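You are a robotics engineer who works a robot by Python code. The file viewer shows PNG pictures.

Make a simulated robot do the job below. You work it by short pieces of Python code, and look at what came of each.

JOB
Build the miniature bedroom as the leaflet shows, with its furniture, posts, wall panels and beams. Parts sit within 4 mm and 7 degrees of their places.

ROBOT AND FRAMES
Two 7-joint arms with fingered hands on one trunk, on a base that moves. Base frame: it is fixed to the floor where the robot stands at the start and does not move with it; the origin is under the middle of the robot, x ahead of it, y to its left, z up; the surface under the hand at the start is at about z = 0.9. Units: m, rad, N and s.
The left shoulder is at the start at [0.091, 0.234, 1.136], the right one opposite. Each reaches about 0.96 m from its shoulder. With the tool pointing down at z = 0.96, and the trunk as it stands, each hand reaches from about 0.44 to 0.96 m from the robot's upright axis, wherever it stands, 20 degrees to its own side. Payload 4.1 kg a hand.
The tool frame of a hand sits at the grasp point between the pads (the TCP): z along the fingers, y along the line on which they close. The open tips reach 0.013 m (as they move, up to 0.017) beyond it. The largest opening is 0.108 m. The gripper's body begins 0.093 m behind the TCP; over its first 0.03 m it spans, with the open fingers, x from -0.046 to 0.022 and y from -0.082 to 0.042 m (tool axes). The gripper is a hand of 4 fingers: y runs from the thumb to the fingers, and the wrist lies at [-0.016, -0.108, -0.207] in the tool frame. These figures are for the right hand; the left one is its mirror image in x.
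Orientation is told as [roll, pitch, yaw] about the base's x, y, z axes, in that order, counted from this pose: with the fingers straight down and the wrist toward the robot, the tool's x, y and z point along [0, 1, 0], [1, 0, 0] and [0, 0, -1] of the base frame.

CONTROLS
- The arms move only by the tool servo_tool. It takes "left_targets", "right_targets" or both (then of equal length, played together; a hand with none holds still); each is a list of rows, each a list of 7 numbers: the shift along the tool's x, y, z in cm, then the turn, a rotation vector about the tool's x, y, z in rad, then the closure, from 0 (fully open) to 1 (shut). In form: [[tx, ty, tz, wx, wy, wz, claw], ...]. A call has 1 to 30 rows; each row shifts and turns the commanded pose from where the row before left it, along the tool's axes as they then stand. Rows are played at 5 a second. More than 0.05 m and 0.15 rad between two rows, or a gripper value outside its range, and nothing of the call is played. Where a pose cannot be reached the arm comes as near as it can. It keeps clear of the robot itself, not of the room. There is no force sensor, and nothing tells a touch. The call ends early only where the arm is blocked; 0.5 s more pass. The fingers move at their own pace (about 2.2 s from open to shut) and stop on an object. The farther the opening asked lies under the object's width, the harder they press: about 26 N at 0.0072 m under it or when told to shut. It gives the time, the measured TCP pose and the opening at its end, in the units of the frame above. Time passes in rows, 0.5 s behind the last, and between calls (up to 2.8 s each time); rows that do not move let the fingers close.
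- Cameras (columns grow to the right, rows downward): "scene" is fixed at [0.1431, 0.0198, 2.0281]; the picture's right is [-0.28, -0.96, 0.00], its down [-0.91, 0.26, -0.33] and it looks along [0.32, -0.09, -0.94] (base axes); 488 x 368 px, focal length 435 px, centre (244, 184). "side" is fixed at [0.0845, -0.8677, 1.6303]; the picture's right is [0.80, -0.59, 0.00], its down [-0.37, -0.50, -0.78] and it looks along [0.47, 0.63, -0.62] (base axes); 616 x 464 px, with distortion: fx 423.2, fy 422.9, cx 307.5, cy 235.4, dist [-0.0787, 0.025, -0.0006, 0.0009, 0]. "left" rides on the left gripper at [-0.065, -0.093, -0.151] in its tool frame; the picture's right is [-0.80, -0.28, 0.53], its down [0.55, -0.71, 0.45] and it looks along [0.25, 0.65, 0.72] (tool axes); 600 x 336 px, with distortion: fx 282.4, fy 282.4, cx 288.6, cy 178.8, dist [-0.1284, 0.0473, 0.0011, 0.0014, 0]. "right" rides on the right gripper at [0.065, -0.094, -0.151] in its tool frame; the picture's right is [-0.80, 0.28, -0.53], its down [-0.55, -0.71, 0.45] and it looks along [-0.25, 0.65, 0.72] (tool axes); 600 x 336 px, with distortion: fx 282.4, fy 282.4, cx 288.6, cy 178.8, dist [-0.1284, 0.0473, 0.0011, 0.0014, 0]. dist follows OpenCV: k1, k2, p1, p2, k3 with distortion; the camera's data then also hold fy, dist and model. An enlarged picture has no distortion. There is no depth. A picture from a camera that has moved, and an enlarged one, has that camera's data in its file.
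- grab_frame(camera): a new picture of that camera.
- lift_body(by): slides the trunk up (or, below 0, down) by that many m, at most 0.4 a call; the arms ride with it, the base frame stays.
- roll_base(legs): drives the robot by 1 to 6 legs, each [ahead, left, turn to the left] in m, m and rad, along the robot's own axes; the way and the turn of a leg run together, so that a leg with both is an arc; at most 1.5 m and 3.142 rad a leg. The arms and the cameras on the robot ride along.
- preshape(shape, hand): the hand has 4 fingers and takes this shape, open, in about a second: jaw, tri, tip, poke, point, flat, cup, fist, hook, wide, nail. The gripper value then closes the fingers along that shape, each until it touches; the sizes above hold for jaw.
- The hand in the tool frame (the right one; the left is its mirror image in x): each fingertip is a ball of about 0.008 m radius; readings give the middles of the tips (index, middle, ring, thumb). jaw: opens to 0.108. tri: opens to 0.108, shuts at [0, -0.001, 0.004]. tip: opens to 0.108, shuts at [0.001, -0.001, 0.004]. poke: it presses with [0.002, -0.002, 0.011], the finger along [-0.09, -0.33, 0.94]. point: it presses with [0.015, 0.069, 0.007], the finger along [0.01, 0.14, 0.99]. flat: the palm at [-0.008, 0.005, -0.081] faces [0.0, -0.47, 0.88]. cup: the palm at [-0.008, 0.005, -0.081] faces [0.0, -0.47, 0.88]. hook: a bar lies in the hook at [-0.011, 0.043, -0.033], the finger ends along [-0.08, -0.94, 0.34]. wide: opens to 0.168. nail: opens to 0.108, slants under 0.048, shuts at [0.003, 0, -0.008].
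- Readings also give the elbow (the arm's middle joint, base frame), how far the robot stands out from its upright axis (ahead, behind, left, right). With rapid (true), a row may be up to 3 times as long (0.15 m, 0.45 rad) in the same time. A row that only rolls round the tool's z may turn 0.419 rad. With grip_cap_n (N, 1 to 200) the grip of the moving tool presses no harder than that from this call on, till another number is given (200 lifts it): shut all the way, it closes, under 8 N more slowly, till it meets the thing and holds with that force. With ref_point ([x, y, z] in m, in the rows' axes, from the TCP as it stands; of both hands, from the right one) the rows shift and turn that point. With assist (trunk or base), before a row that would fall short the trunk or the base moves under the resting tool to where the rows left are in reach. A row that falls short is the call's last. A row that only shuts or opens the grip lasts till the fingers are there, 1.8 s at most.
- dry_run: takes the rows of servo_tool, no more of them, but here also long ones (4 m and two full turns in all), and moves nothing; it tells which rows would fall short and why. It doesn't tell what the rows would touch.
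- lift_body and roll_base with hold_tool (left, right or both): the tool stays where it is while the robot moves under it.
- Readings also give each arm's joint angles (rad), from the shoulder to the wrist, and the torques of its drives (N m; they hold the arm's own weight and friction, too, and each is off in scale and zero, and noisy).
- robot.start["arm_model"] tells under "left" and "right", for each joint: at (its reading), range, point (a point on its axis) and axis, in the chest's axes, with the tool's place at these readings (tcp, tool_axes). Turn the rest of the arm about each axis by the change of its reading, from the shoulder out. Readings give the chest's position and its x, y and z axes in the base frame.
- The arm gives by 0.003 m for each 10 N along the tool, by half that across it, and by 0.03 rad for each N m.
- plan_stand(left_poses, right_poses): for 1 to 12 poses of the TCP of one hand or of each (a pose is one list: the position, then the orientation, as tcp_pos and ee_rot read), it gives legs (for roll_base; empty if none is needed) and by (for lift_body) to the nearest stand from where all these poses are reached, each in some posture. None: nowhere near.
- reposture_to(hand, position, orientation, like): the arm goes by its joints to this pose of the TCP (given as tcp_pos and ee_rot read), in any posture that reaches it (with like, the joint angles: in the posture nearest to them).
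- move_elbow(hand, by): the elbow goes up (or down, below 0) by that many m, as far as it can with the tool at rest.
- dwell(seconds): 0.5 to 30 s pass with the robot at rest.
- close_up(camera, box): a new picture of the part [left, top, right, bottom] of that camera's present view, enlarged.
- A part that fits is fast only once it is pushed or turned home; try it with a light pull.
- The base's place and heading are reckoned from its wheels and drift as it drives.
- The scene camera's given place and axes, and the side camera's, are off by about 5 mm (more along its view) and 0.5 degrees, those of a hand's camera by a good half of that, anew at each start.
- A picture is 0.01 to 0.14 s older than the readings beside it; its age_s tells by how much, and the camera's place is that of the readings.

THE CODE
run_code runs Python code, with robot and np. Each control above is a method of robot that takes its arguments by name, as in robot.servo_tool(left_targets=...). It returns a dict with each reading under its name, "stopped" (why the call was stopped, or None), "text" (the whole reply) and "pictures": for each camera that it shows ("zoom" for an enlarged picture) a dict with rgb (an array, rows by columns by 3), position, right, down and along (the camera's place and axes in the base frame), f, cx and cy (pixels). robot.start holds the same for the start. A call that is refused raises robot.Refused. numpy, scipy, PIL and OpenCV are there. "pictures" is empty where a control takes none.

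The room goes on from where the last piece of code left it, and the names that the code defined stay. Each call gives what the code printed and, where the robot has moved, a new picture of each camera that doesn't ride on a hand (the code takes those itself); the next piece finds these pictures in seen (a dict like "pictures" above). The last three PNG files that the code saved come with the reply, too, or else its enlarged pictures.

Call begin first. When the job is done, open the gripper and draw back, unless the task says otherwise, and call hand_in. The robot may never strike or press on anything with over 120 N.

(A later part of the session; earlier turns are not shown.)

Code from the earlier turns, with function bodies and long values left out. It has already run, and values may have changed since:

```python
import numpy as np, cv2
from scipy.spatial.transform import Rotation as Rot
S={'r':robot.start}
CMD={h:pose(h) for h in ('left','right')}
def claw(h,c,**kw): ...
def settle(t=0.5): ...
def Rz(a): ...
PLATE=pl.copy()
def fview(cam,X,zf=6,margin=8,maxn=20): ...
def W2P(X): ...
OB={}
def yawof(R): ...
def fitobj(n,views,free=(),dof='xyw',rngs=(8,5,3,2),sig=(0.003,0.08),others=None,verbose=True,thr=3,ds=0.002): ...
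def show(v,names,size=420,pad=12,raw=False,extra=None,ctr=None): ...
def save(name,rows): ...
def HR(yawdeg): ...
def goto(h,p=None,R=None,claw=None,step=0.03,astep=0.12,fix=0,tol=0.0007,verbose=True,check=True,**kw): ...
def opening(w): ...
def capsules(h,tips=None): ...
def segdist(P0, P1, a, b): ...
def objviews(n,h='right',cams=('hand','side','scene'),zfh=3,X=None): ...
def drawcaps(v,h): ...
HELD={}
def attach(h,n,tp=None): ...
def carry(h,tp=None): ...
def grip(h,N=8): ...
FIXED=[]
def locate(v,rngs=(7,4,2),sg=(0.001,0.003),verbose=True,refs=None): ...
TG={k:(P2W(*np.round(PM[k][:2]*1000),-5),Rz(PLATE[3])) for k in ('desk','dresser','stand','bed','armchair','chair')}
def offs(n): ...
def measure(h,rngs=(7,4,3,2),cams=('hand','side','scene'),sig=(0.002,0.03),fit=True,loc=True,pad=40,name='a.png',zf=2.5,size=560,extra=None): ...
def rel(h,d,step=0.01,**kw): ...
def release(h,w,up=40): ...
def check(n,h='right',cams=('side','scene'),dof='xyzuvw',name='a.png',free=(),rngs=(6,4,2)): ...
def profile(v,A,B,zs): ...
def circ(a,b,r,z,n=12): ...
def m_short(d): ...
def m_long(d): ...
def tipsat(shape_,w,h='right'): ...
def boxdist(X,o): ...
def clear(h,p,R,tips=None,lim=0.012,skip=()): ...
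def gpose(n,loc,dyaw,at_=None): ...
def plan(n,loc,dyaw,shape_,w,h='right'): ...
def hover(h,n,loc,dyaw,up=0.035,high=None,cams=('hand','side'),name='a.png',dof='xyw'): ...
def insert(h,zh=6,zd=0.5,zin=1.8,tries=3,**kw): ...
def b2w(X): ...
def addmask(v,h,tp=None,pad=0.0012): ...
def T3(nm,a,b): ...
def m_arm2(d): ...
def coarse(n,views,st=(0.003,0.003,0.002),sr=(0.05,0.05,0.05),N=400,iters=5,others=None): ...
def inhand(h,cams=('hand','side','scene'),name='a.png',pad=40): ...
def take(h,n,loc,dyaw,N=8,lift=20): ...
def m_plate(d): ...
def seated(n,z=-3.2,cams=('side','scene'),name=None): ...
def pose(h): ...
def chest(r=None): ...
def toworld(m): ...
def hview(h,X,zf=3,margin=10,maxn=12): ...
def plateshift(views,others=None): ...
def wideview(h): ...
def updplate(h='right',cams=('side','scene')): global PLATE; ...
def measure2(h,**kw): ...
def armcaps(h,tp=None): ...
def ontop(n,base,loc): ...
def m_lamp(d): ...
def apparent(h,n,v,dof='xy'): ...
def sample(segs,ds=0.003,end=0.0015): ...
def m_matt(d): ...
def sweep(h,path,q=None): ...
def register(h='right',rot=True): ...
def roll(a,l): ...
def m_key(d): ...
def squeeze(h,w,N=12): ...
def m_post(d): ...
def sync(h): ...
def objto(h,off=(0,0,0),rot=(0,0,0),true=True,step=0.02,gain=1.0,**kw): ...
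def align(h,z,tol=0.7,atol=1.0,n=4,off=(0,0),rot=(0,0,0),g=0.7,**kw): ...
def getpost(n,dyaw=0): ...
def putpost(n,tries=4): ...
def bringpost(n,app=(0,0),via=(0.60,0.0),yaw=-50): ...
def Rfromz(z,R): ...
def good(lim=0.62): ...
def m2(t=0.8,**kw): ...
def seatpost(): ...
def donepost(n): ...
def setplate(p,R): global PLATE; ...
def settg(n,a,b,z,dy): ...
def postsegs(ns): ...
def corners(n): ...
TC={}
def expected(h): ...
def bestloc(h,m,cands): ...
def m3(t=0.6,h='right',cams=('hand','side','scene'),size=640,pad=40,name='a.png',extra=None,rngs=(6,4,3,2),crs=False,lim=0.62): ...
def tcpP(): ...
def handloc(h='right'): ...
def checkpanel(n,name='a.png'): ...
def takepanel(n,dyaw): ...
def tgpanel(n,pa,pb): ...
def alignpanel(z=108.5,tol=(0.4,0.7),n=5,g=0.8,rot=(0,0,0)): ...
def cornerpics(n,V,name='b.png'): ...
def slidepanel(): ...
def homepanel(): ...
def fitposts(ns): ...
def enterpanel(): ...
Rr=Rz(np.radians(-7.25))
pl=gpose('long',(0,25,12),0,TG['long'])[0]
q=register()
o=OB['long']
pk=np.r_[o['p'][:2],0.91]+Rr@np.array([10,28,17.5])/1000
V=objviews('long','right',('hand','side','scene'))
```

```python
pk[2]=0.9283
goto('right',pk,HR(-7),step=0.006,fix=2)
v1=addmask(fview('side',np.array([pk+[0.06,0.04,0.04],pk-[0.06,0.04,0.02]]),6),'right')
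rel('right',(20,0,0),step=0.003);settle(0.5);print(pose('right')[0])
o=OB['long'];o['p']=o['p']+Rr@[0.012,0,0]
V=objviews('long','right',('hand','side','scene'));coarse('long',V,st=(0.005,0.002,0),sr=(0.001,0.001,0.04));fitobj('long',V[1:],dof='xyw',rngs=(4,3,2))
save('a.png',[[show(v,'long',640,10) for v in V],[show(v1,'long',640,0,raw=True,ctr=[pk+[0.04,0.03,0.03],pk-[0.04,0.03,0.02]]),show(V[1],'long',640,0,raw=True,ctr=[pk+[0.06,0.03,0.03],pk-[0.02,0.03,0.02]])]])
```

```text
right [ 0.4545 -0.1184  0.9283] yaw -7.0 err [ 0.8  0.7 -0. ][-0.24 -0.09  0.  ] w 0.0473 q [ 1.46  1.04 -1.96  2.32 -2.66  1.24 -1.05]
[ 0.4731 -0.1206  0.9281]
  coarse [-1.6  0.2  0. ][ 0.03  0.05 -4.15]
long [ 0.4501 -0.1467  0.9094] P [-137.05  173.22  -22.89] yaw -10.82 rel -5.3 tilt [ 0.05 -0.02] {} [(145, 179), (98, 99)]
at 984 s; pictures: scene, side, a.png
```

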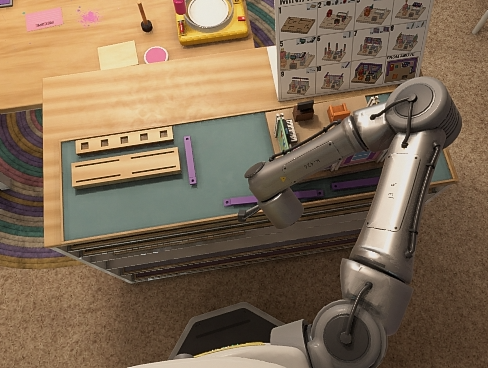

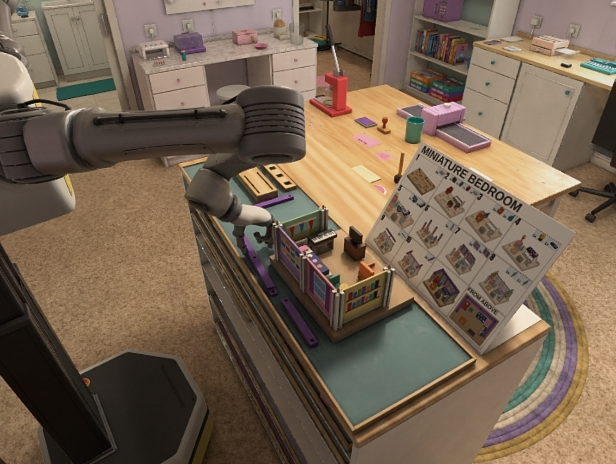

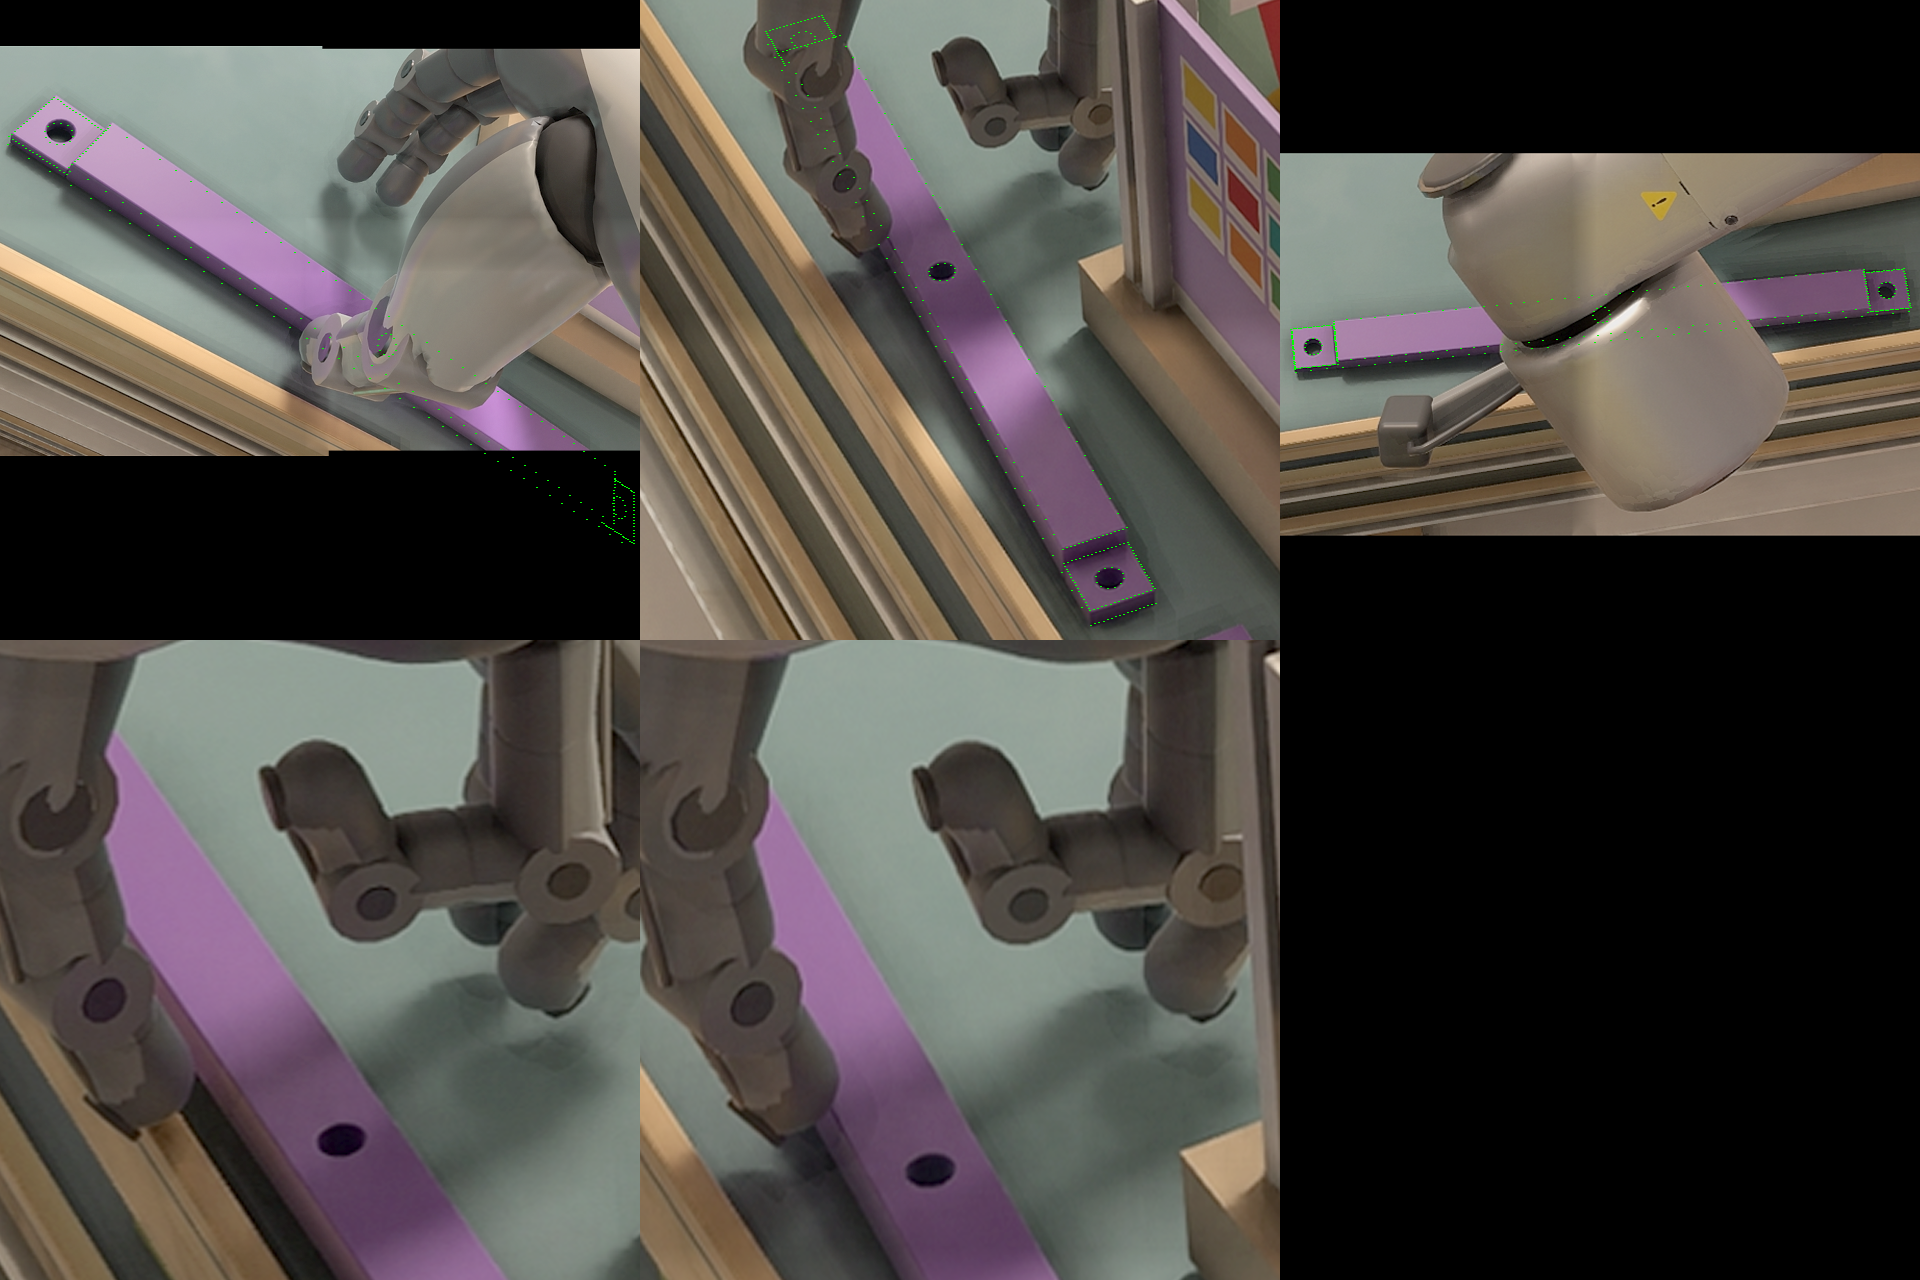

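```python
rel('right',(4,0,0),step=0.002);rel('right',(-4,0,0),step=0.002);rel('right',(0,0,14),step=0.005);settle(0.5)
o['p']=o['p']+Rr@[0.0033,0,0];o['R']=Rz(np.radians(-1.3))@o['R']
V=objviews('long','right',('side','scene'));coarse('long',V,st=(0.002,0.001,0),sr=(0.001,0.001,0.015));fitobj('long',V,dof='xyw',rngs=(4,3,2))
p,R=gpose('long',(0,25,0),0);p[2]=0.9217;print(clear('right',p,R,tipsat('tri',25,'right'),lim=0.03))
goto('right',p+[0,0,0.02],R,step=0.01,fix=1);claw('right',opening(26));settle(0.8)
V=objviews('long','right',('hand','side','scene'));print(S['r']['right_fingertips'])
p0=o['p'].copy();R0_=o['R'].copy();fitobj('long',V[:1],dof='xy',rngs=(8,4,2));print('apparent',(o['p']-p0)*1000);o['p']=p0;o['R']=R0_
save('a.png',[[show(v,'long',640,10) for v in V]])
```

```text
coarse [-0.1  0.1  0. ][-0.04 -0.02  0.1 ]
long [ 0.4534 -0.1467  0.9094] P [-133.86  173.55  -22.89] yaw -12.0 rel -6.48 tilt [0.02 0.01] {} [(145, 185), (99, 100)]
{'plate': (21.9, 'r1'), 'post1': (18.1, 'palm2'), 'green': (29.8, 'palm2'), 'long': (1.6, 't3'), 'rim': (3.5, 't3'), 'mat': (-0.8, 'i3')}
right [ 0.4584 -0.1223  0.9424] yaw -12.0 err [-0.1 -0.1  0.7][-0.21  0.1  -0.03] w 0.0476 q [ 1.49  1.04 -1.95  2.32 -2.59  1.28 -1.01]
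[[0.009, 0.0212, 0.0042], [-0.0093, 0.0204, 0.0042], [-0.0279, -0.0072, -0.0599], [-0.0018, -0.022, 0.0034]]
long [ 0.454  -0.1466  0.9094] P [-133.26  173.7   -22.89] yaw -12.0 rel -6.48 tilt [0.02 0.01] {} [(67, 109)]
apparent [0.6077 0.0969 0.    ]
at 990 s; pictures: scene, side, a.png
```

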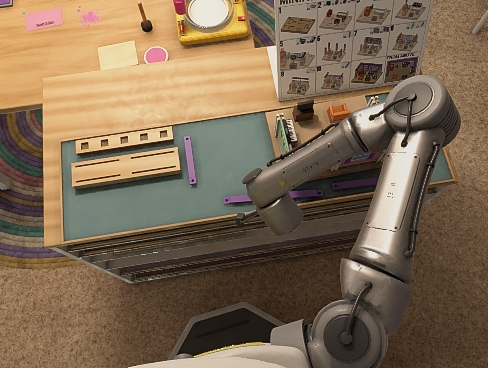

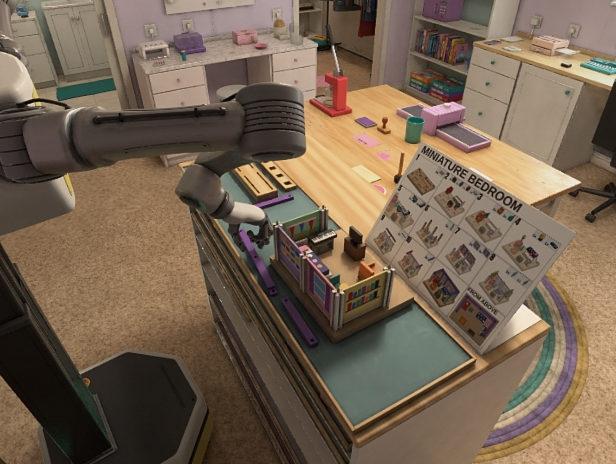

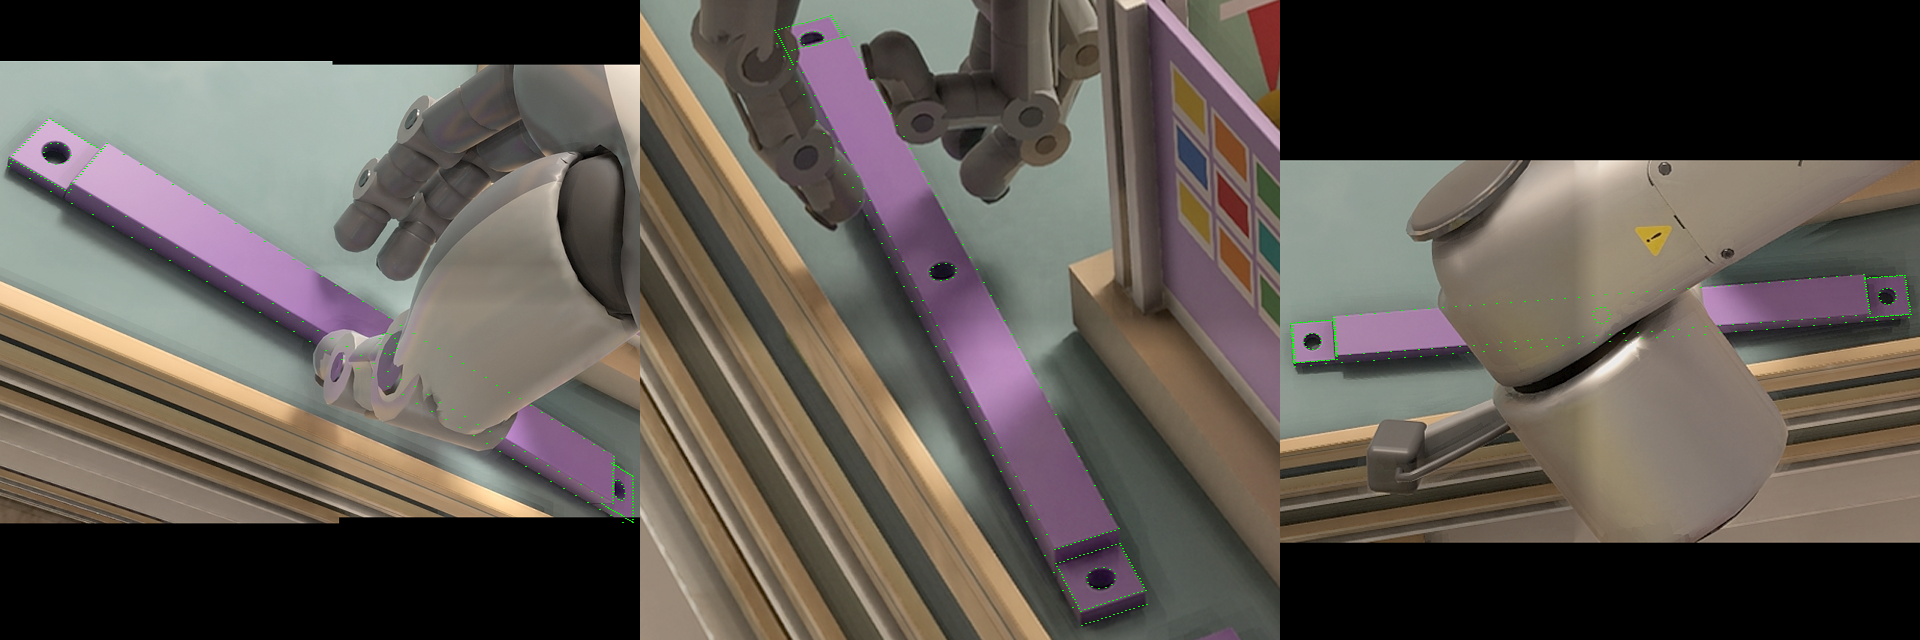

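```python
p=p+[0.0005,0,0.0003];goto('right',p,R,step=0.005,fix=2)
squeeze('right',19,N=14);squeeze('right',9,N=14);settle(0.8)
attach('right','long');rel('right',(0,0,15),step=0.003);settle(1.0);print(S['r']['right_gripper_width'],S['r']['right_fingertips'])
V=inhand('right',cams=('hand','side','scene'),name=None)
save('a.png',[[show(v,'long',640,10) for v in V]])
```

```text
right [ 0.458  -0.1221  0.9234] yaw -11.9 err [-1.   0.1  1.4][-0.21  0.1   0.08] w 0.0279 q [ 1.44  1.02 -1.95  2.29 -2.63  1.28 -1.  ]
w 0.0194 [[8.8, 15.6, 4.5], [-8.6, 15.8, 3.1], [-26.7, -6.7, -64.8], [0.2, -15.4, 2.2]]
w 0.0165 [[8.8, 15.6, 4.5], [-9.0, 14.8, 3.0], [-27.8, -4.7, -70.9], [-0.2, -14.0, 1.5]]
0.0161 [[0.0088, 0.0156, 0.0045], [-0.0103, 0.015, 0.0042], [-0.0278, -0.0047, -0.0709], [-0.0002, -0.014, 0.0015]]
  coarse [ 1.6  1.2 -1.1][ 2.01  3.31 -0.47]
long [ 0.4535 -0.1459  0.9244] P [-133.77  174.33   -7.92] yaw -12.61 rel -7.09 tilt [ 4.32 -1.6 ] {} [(54, 91), (142, 173), (99, 102)]
  rel [-24.8654   0.0417  13.166 ]
at 1000 s; pictures: scene, side, a.png
```

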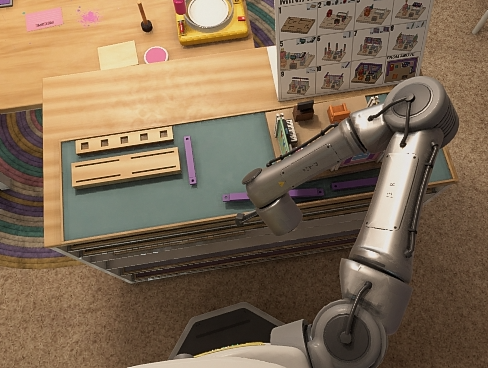

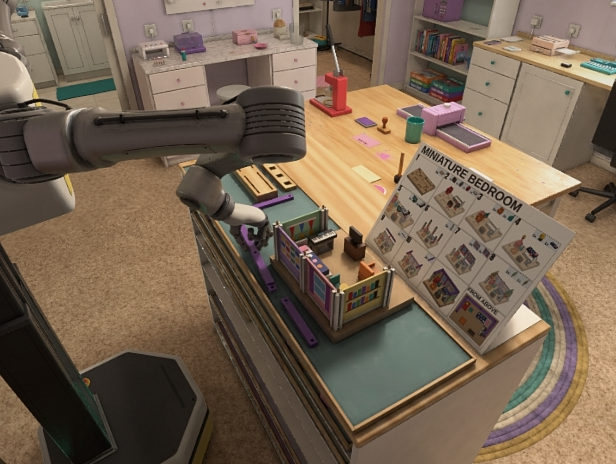

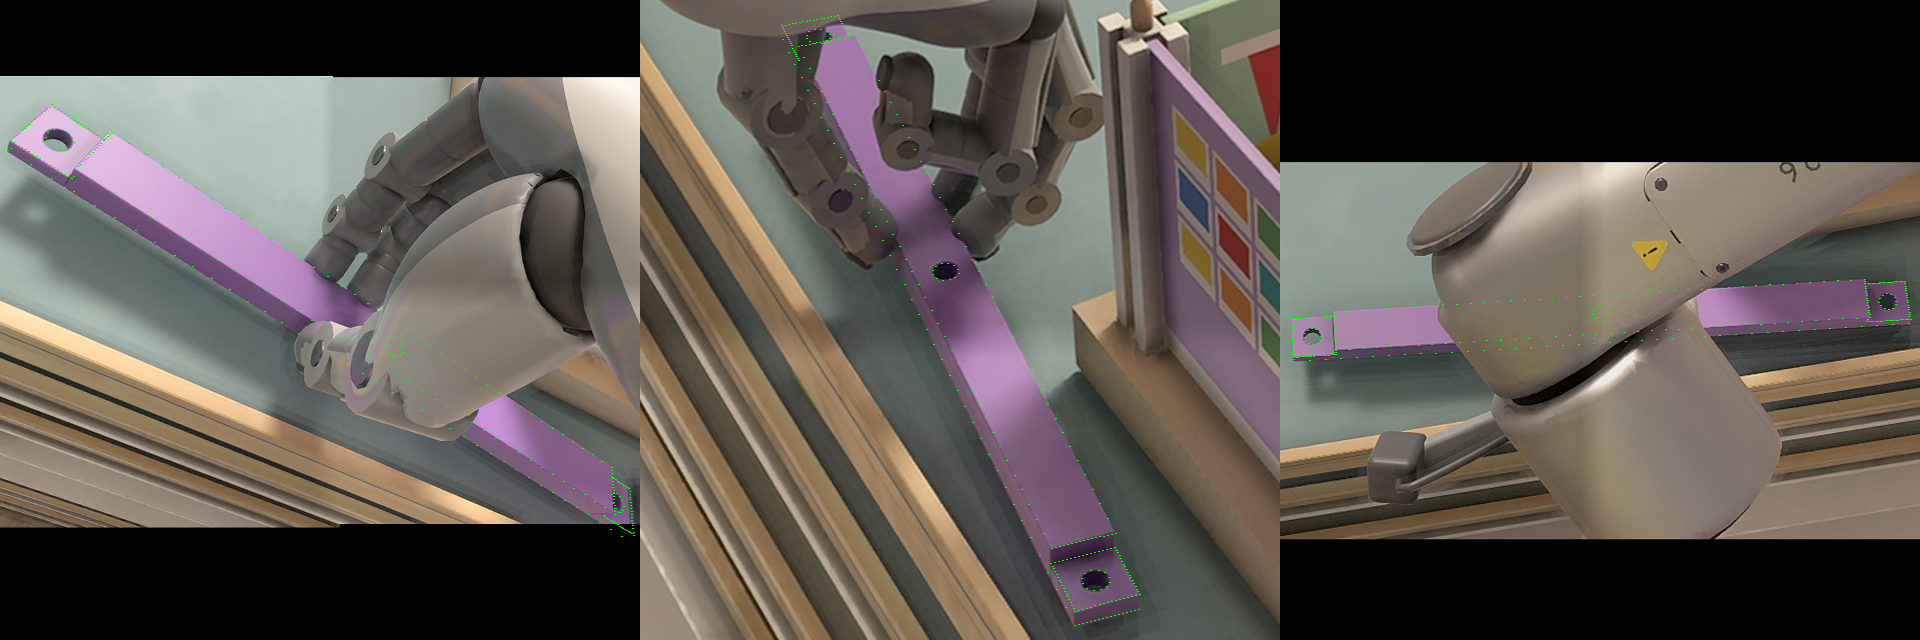

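```python
rel('right',(0,0,-15.3),step=0.003);settle(0.5)
claw('right',opening(25));settle(0.8);HELD.pop('right');rel('right',(0,0,3),step=0.003)
o['p'][2]=0.9094;o['R']=Rz(np.radians(yawof(o['R'])))
V=objviews('long','right',('side','scene'));fitobj('long',V,dof='xyw',rngs=(6,4,3,2))
def dipR(R,deg): return R@Rot.from_rotvec([np.radians(deg),0,0]).as_matrix()
p,R=gpose('long',(0.5,25,0),0);R=dipR(R,-4.5);print('thumb,finger dz',(R@[0,-0.015,0.002])[2]*1000,(R@[0,0.015,0.0042])[2]*1000)
p[2]=0.9210
goto('right',p+[0,0,0.004],R,step=0.003,astep=0.03);goto('right',p,R,step=0.002,fix=2)
v=addmask(fview('side',np.array([p+[0.06,0.04,0.04],p-[0.06,0.04,0.02]]),6),'right')
save('a.png',[[show(v,'long',800,0,ctr=[p+[0.03,0.02,0.02],p-[0.03,0.02,0.02]])]]);print(S['r']['right_fingertips'])
```

```text
long [ 0.4534 -0.1467  0.9094] P [-133.81  173.52  -22.91] yaw -12.06 rel -6.54 tilt [0. 0.] {} [(154, 191), (101, 102)]
thumb,finger dz -3.1707211033839298 -3.0101663657614632
right [ 0.4586 -0.1216  0.9256] yaw -11.9 err [-0.5  0.7  0.6][-0.07  0.22  0.13] w 0.0239 q [ 1.41  1.   -1.94  2.34 -2.73  1.39 -0.95]
right [ 0.4589 -0.1225  0.9228] yaw -11.9 err [-0.2 -0.2  1.8][0.02 0.38 0.13] w 0.027 q [ 1.41  1.   -1.94  2.32 -2.72  1.37 -0.96]
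[[0.0095, 0.0192, 0.0045], [-0.0096, 0.0203, 0.004], [-0.0267, -0.008, -0.0592], [-0.0004, -0.0212, 0.0037]]
at 1008 s; pictures: scene, side, a.png
```

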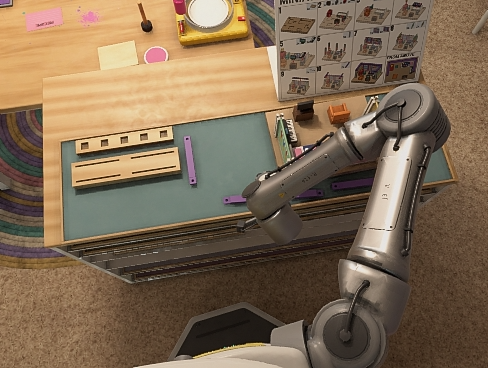

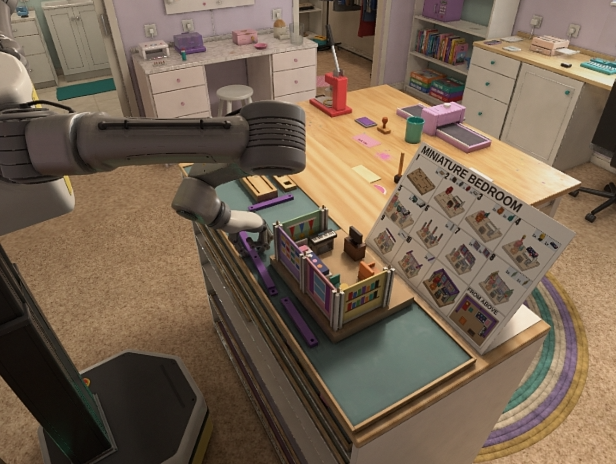

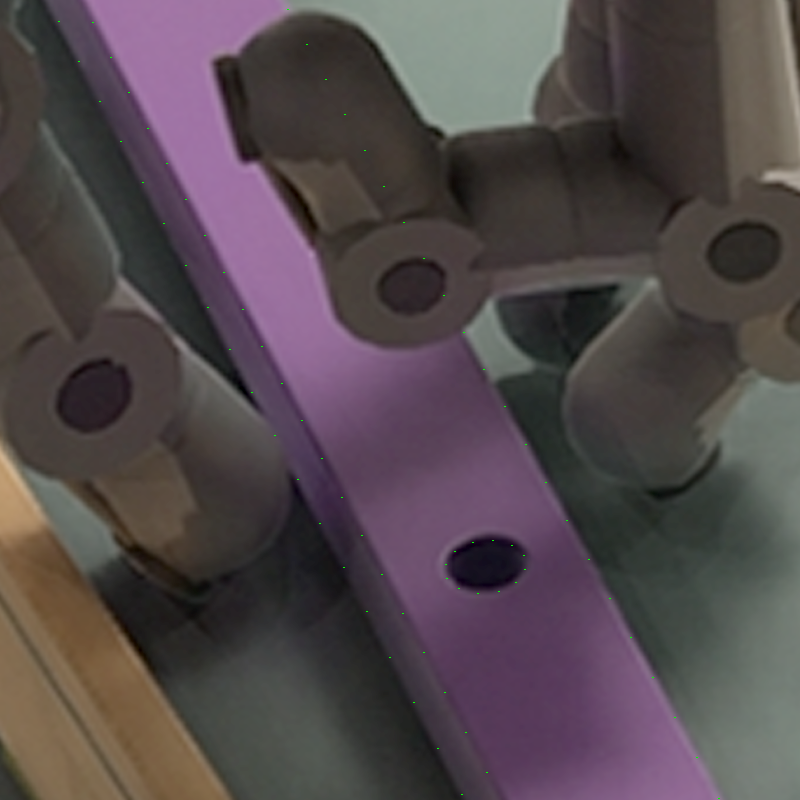

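```python
print('cmd above goal',(CMD['right'][0]-p)*1000)
rel('right',(0,0,max(0,(0.9208-CMD['right'][0][2])*1000)),step=0.002)
squeeze('right',19,N=14);print(pose('right')[0]);squeeze('right',9,N=14);settle(0.8);print(pose('right')[0])
attach('right','long');rel('right',(0,0,16),step=0.003);settle(1.0);print(S['r']['right_gripper_width'],S['r']['right_fingertips'])
V=inhand('right',cams=('hand','side','scene'),name=None);settle(3);V=inhand('right',cams=('hand','side','scene'),name=None)
p=pose('right')[0];v=addmask(fview('side',np.array([p+[0.06,0.04,0.04],p-[0.06,0.04,0.02]]),6),'right')
save('a.png',[[show(v,'long',640,10) for v in V[:2]]+[show(v,'long',640,0,ctr=[p+[0.03,0.02,0.02],p-[0.03,0.02,0.02]])]])
```

```text
cmd above goal [ 0.3253  1.1821 -3.5273]
w 0.0188 [[9.4, 16.4, 4.2], [-9.8, 16.3, 3.8], [-26.6, -5.7, -65.8], [-0.7, -13.8, 2.5]]
[ 0.4592 -0.1209  0.9203]
w 0.0177 [[8.9, 15.8, 4.1], [-10.9, 16.3, 2.9], [-26.2, -4.9, -71.5], [-0.7, -13.8, 2.5]]
[ 0.4589 -0.1209  0.9203]
0.0171 [[0.0089, 0.0158, 0.0041], [-0.0103, 0.0145, 0.0028], [-0.0262, -0.0049, -0.0715], [-0.0007, -0.0139, 0.003]]
  coarse [ 1.   1.1 -2.9][ 0.78  0.38 -0.07]
long [ 0.4554 -0.1472  0.9238] P [-131.75  173.27   -8.5 ] yaw -12.12 rel -6.6 tilt [-0.88 -0.68] {} [(46, 90), (137, 182), (90, 100)]
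  rel [-25.0857  -0.1625  13.9459]
  coarse [-0.2  0.   0.6][-1.21  2.57  0.96]
long [ 0.4552 -0.1473  0.924 ] P [-131.97  173.11   -8.3 ] yaw -11.28 rel -5.76 tilt [1.3  0.96] {} [(49, 88), (127, 176), (94, 102)]
  rel [-25.2597  -0.3395  13.7355]
at 1019 s; pictures: scene, side, a.png
```

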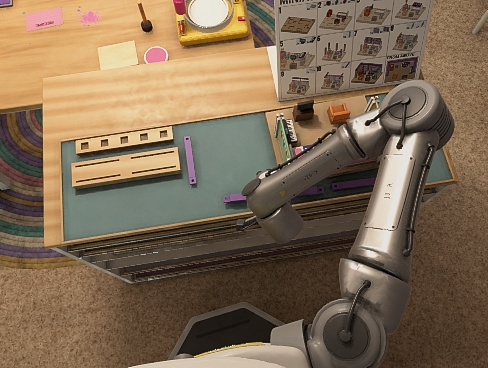

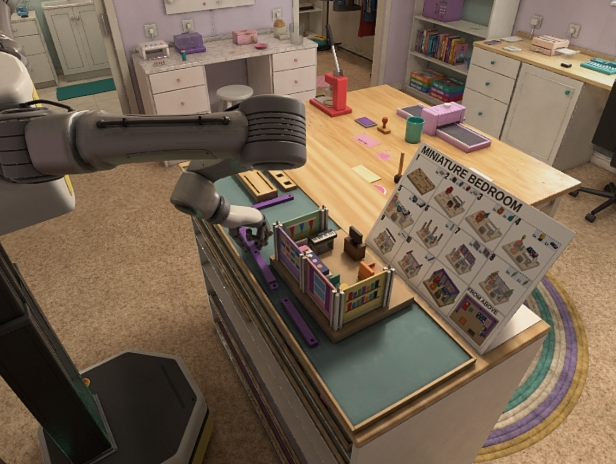

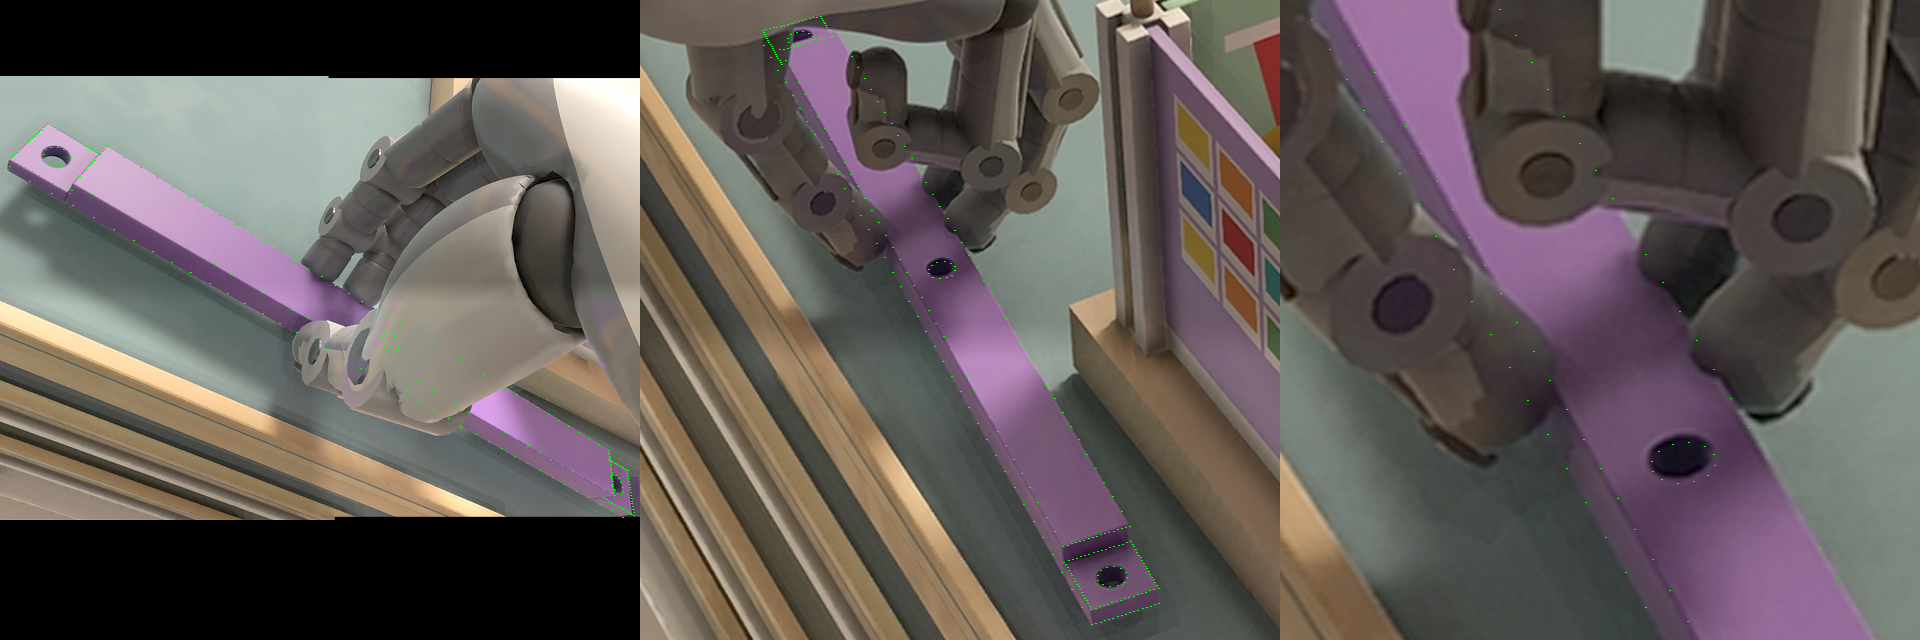

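```python
rel('right',(0,0,145),step=0.015);print(S['r']['right_gripper_width'])
A,B,Cc=[OB[k]['p']+OB[k]['R']@[0,0,0.1234] for k in ('post1','post2','post4')];d=A-Cc
TG['long']=(np.r_[((A+B+Cc)/3)[:2],PLATE[2]+0.10507],Rz(np.arctan2(d[1],d[0])-np.pi/2));print(W2P(TG['long'][0]),yawof(TG['long'][1]))
objto('right',(0,0,32),true=False,step=0.02,astep=0.05)
EX=postsegs(['post1','post2','post4']);TC.pop('right',None)
def holes(n):
    o=OB[n];out=[];L=[(0,125,0),(0,0,0),(0,-125,0)] if n=='long' else [(62.5,0,0),(-62.5,0,0)]
    for l in L:
        l=np.array(l)/1000;d=((o['p']+o['R']@l)-(TG[n][0]+TG[n][1]@l))@Rz(PLATE[3])*1000;out.append(d);print('   hole',W2P(TG[n][0]+TG[n][1]@l).round(0)[:2],'err',d.round(2))
    return np.array(out)
V=m3(1.0,extra=EX,pad=15,crs=True);c=holes('long')
```

```text
0.017
[-90.3188  -0.0132 105.07  ] -5.540950391070472
right [ 0.4813 -0.3008  1.0826] yaw -6.4 err [-0.3 -2.2 -1. ][-0.22 -0.28 -0.33] w 0.0172 q [ 1.77  1.83 -2.04  2.25 -2.27  0.73 -1.89]
  cam 1 (976, 1128) vs reading [-1.   0.1 -0.1][ 0.03  0.02 -0.04] vs expected [-1.   0.1 -0.1][ 0.03  0.02 -0.04]
  fit [(66, 94), (132, 171), (105, 116)] [299, 303, 302] in-hand change [ 0.9  0.4 -1.8][-0.04  1.52 -0.13] w 0.0172
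  OFFSET mm [-0.96 -1.28 32.74] deg [ 1.34 -0.34 -0.08]
   hole [-90. 125.] err [-0.8  -1.31 35.68]
   hole [-90.  -0.] err [-0.96 -1.28 32.74]
   hole [ -90. -125.] err [-1.13 -1.25 29.81]
at 1026 s; pictures: scene, side, a.png
```

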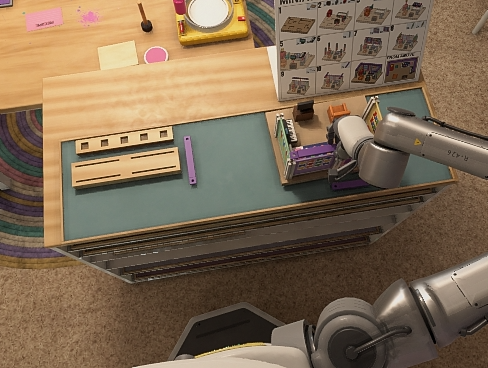

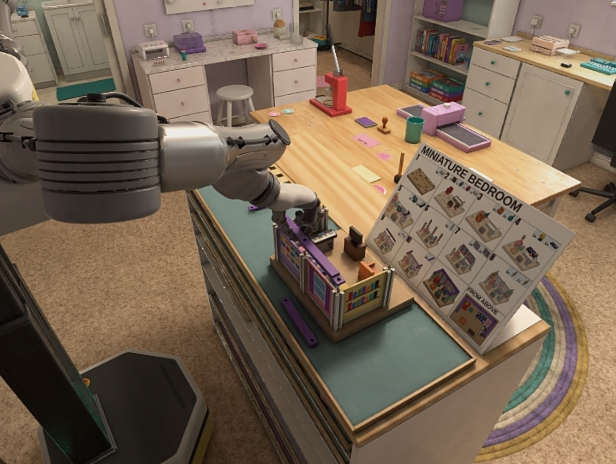

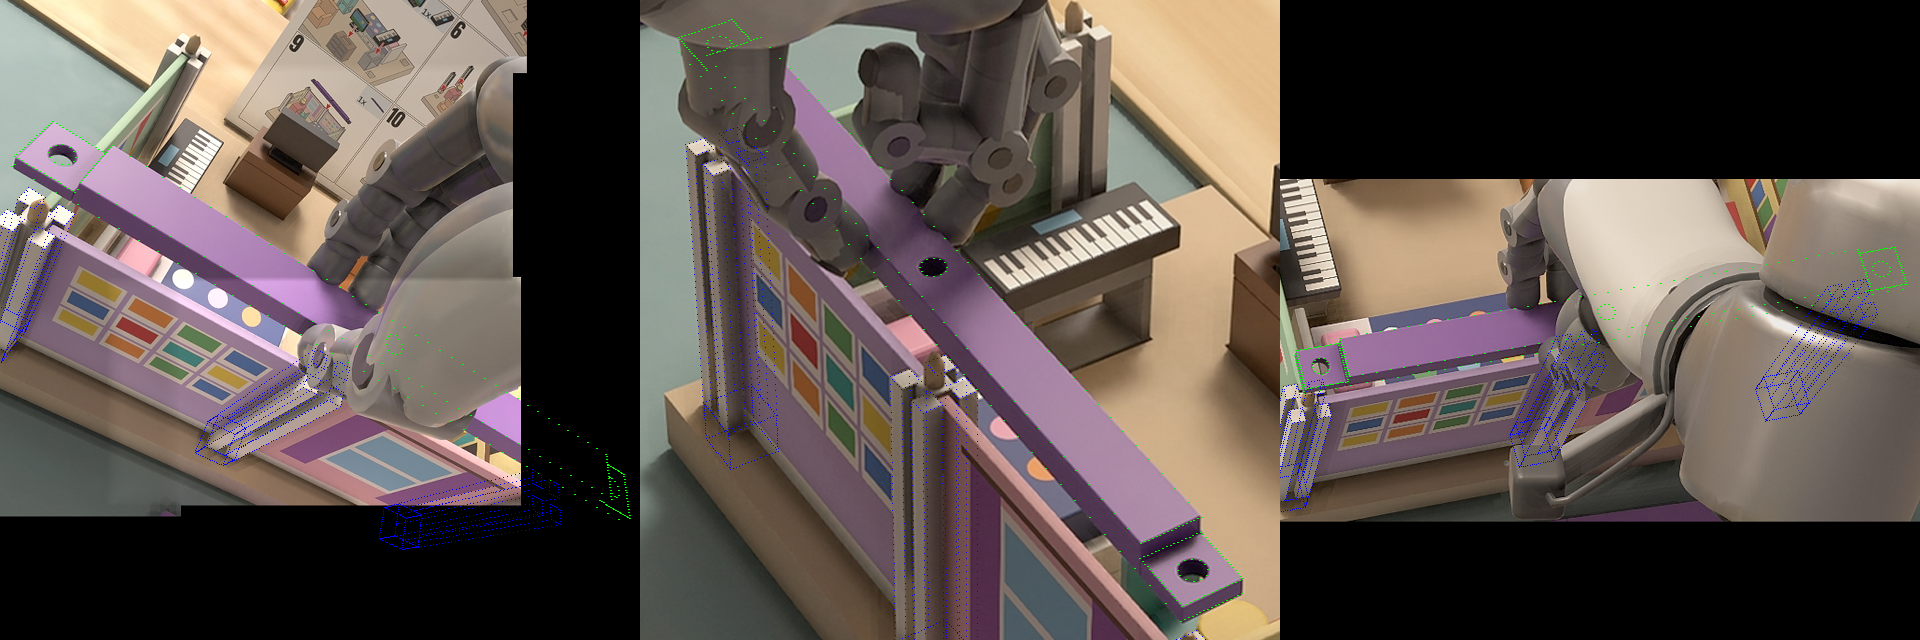

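```python
objto('right',(0,0,17),step=0.004,gain=0.8);V=m3(0.8,extra=EX,pad=15,name=None);c=holes('long')
objto('right',(0,0,16),step=0.004,gain=0.6);V=m3(0.8,extra=EX,pad=15);c=holes('long')
def holepics(n,V,name='b.png',sz=400):
    rows=[];L=[(0,125,0),(0,0,0),(0,-125,0)] if n=='long' else [(62.5,0,0),(-62.5,0,0)]
    for l in L:
        c=TG[n][0]+TG[n][1]@np.array(l)/1000;ctr=[c+np.array([i,j,k])/1000 for i in(-12,12) for j in(-12,12) for k in (-6,24)]
        rows.append([show(v,n,sz,2,raw=True,ctr=ctr) for v in V])
    save(name,rows)
holepics('long',V)
```

```text
cam 2 (902, 1056) vs reading [-1.7 -2.3  0.5][ 0.05  0.04 -0.07] vs expected [-0.3  0.5  1.2][0.13 0.04 0.44]
  fit [(67, 96), (140, 169), (100, 116)] [305, 305, 307] in-hand change [0.2 0.1 0.2][-0.07  0.84 -0.16] w 0.0181
  OFFSET mm [-0.24  0.42 17.92] deg [ 1.21 -0.09  0.66]
   hole [-90. 125.] err [-1.68  0.38 20.55]
   hole [-90.  -0.] err [-0.24  0.42 17.92]
   hole [ -90. -125.] err [ 1.2   0.45 15.29]
  cam 0 (882, 1058) vs reading [-0.1 -0.6  0.1][-0.04 -0.11 -0.07] vs expected [-0.2  0.6  0.4][ 0.21  0.06 -0.11]
  fit [(61, 96), (141, 165), (97, 116)] [298, 298, 299] in-hand change [-0.   0.1  0. ][-0.26  0.09 -0.06] w 0.0177
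  OFFSET mm [-0.35  0.76 16.25] deg [ 0.77 -0.22  0.22]
   hole [-90. 125.] err [-0.84  0.74 17.93]
   hole [-90.  -0.] err [-0.35  0.76 16.25]
   hole [ -90. -125.] err [ 0.13  0.77 14.58]
at 1030 s; pictures: scene, side, a.png, b.png
```

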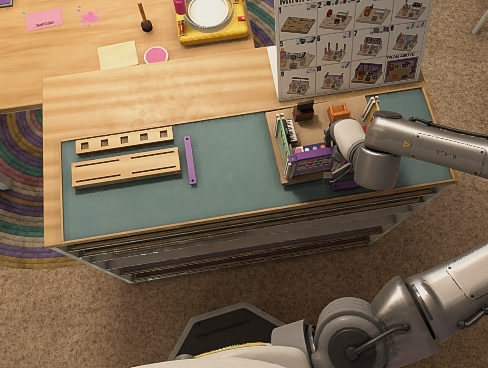

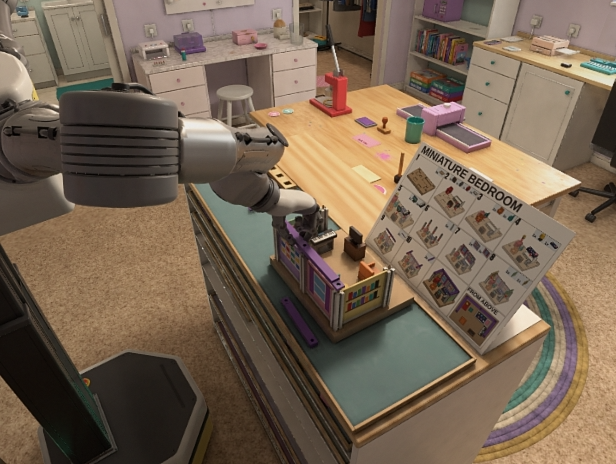

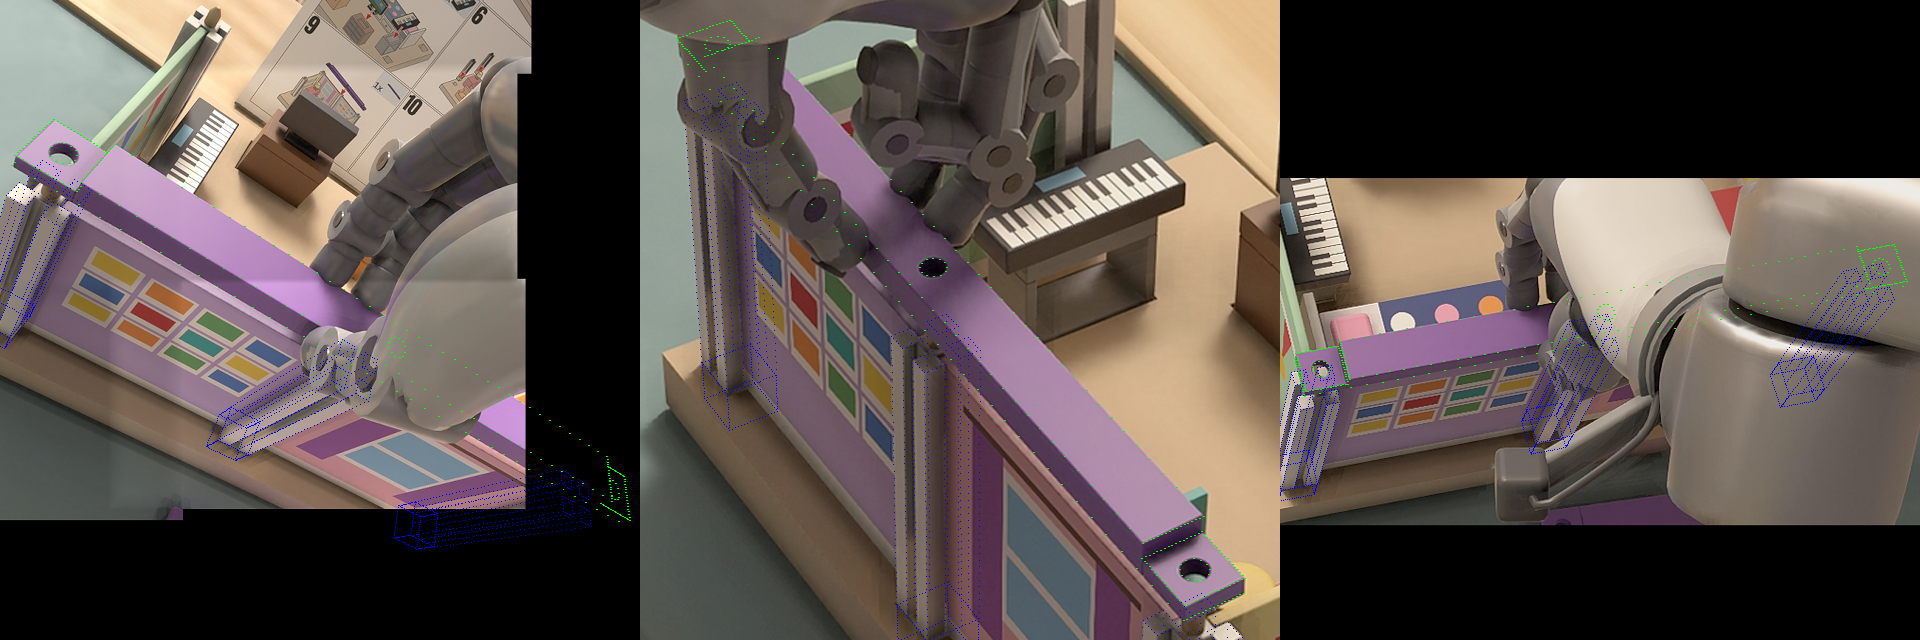

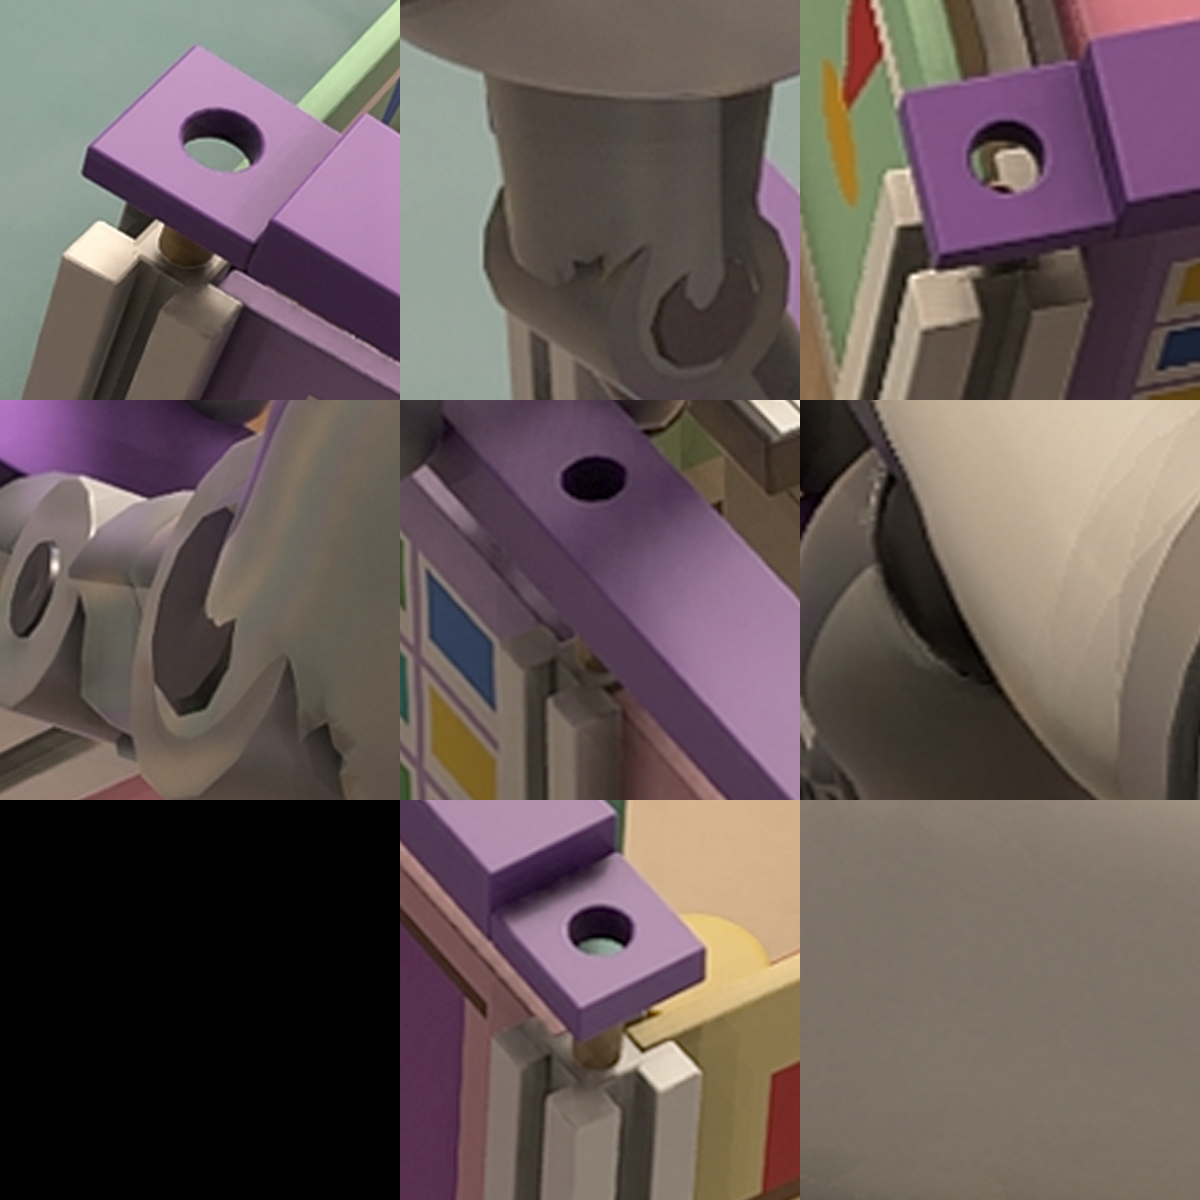

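```python
objto('right',(0,0,13.5),step=0.002,gain=0.7);rel('right',(0,0,-5.5),step=0.0015);V=m3(0.6,extra=EX,pad=15,name=None);c=holes('long')
if c[:,2].max()<10.5 and np.abs(c[:,:2]).max()<1.6:
    objto('right',(0,0,3.5),step=0.0015,gain=0.5);V=m3(0.6,extra=EX,pad=15,name=None);c=holes('long')
save('a.png',[[show(v,'long',640,15) for v in V]]);holepics('long',V)
```

```text
cam 0 (827, 984) vs reading [-1.1 -0.3  0.5][ 0.05  0.01 -0.14] vs expected [-0.6 -0.5 -0.3][ 0.04 -0.02  0.15]
  fit [(71, 102), (126, 167), (102, 114)] [299, 299, 299] in-hand change [-0.1  0.2  0.4][-0.9   0.05 -0.05] w 0.0171
  OFFSET mm [-0.33 -0.38  7.36] deg [ 0.31 -0.99  0.29]
   hole [-90. 125.] err [-0.96 -0.39  8.03]
   hole [-90.  -0.] err [-0.33 -0.38  7.36]
   hole [ -90. -125.] err [ 0.3  -0.38  6.7 ]
  cam 1 (868, 1008) vs reading [-1.1 -1.1 -0.9][ 0.03 -0.06 -0.13] vs expected [-0.3  0.1  0.1][-0.06  0.19 -0.22]
  fit [(66, 92), (118, 158), (104, 114)] [288, 286, 288] in-hand change [ 0.1 -0.1 -0.1][ 0.62  0.12 -0.05] w 0.0175
  OFFSET mm [-0.71 -0.11  3.64] deg [ 0.2   0.31 -0.03]
   hole [-90. 125.] err [-0.65 -0.11  4.07]
   hole [-90.  -0.] err [-0.71 -0.11  3.64]
   hole [ -90. -125.] err [-0.78 -0.11  3.2 ]
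at 1034 s; pictures: scene, side, a.png, b.png
```

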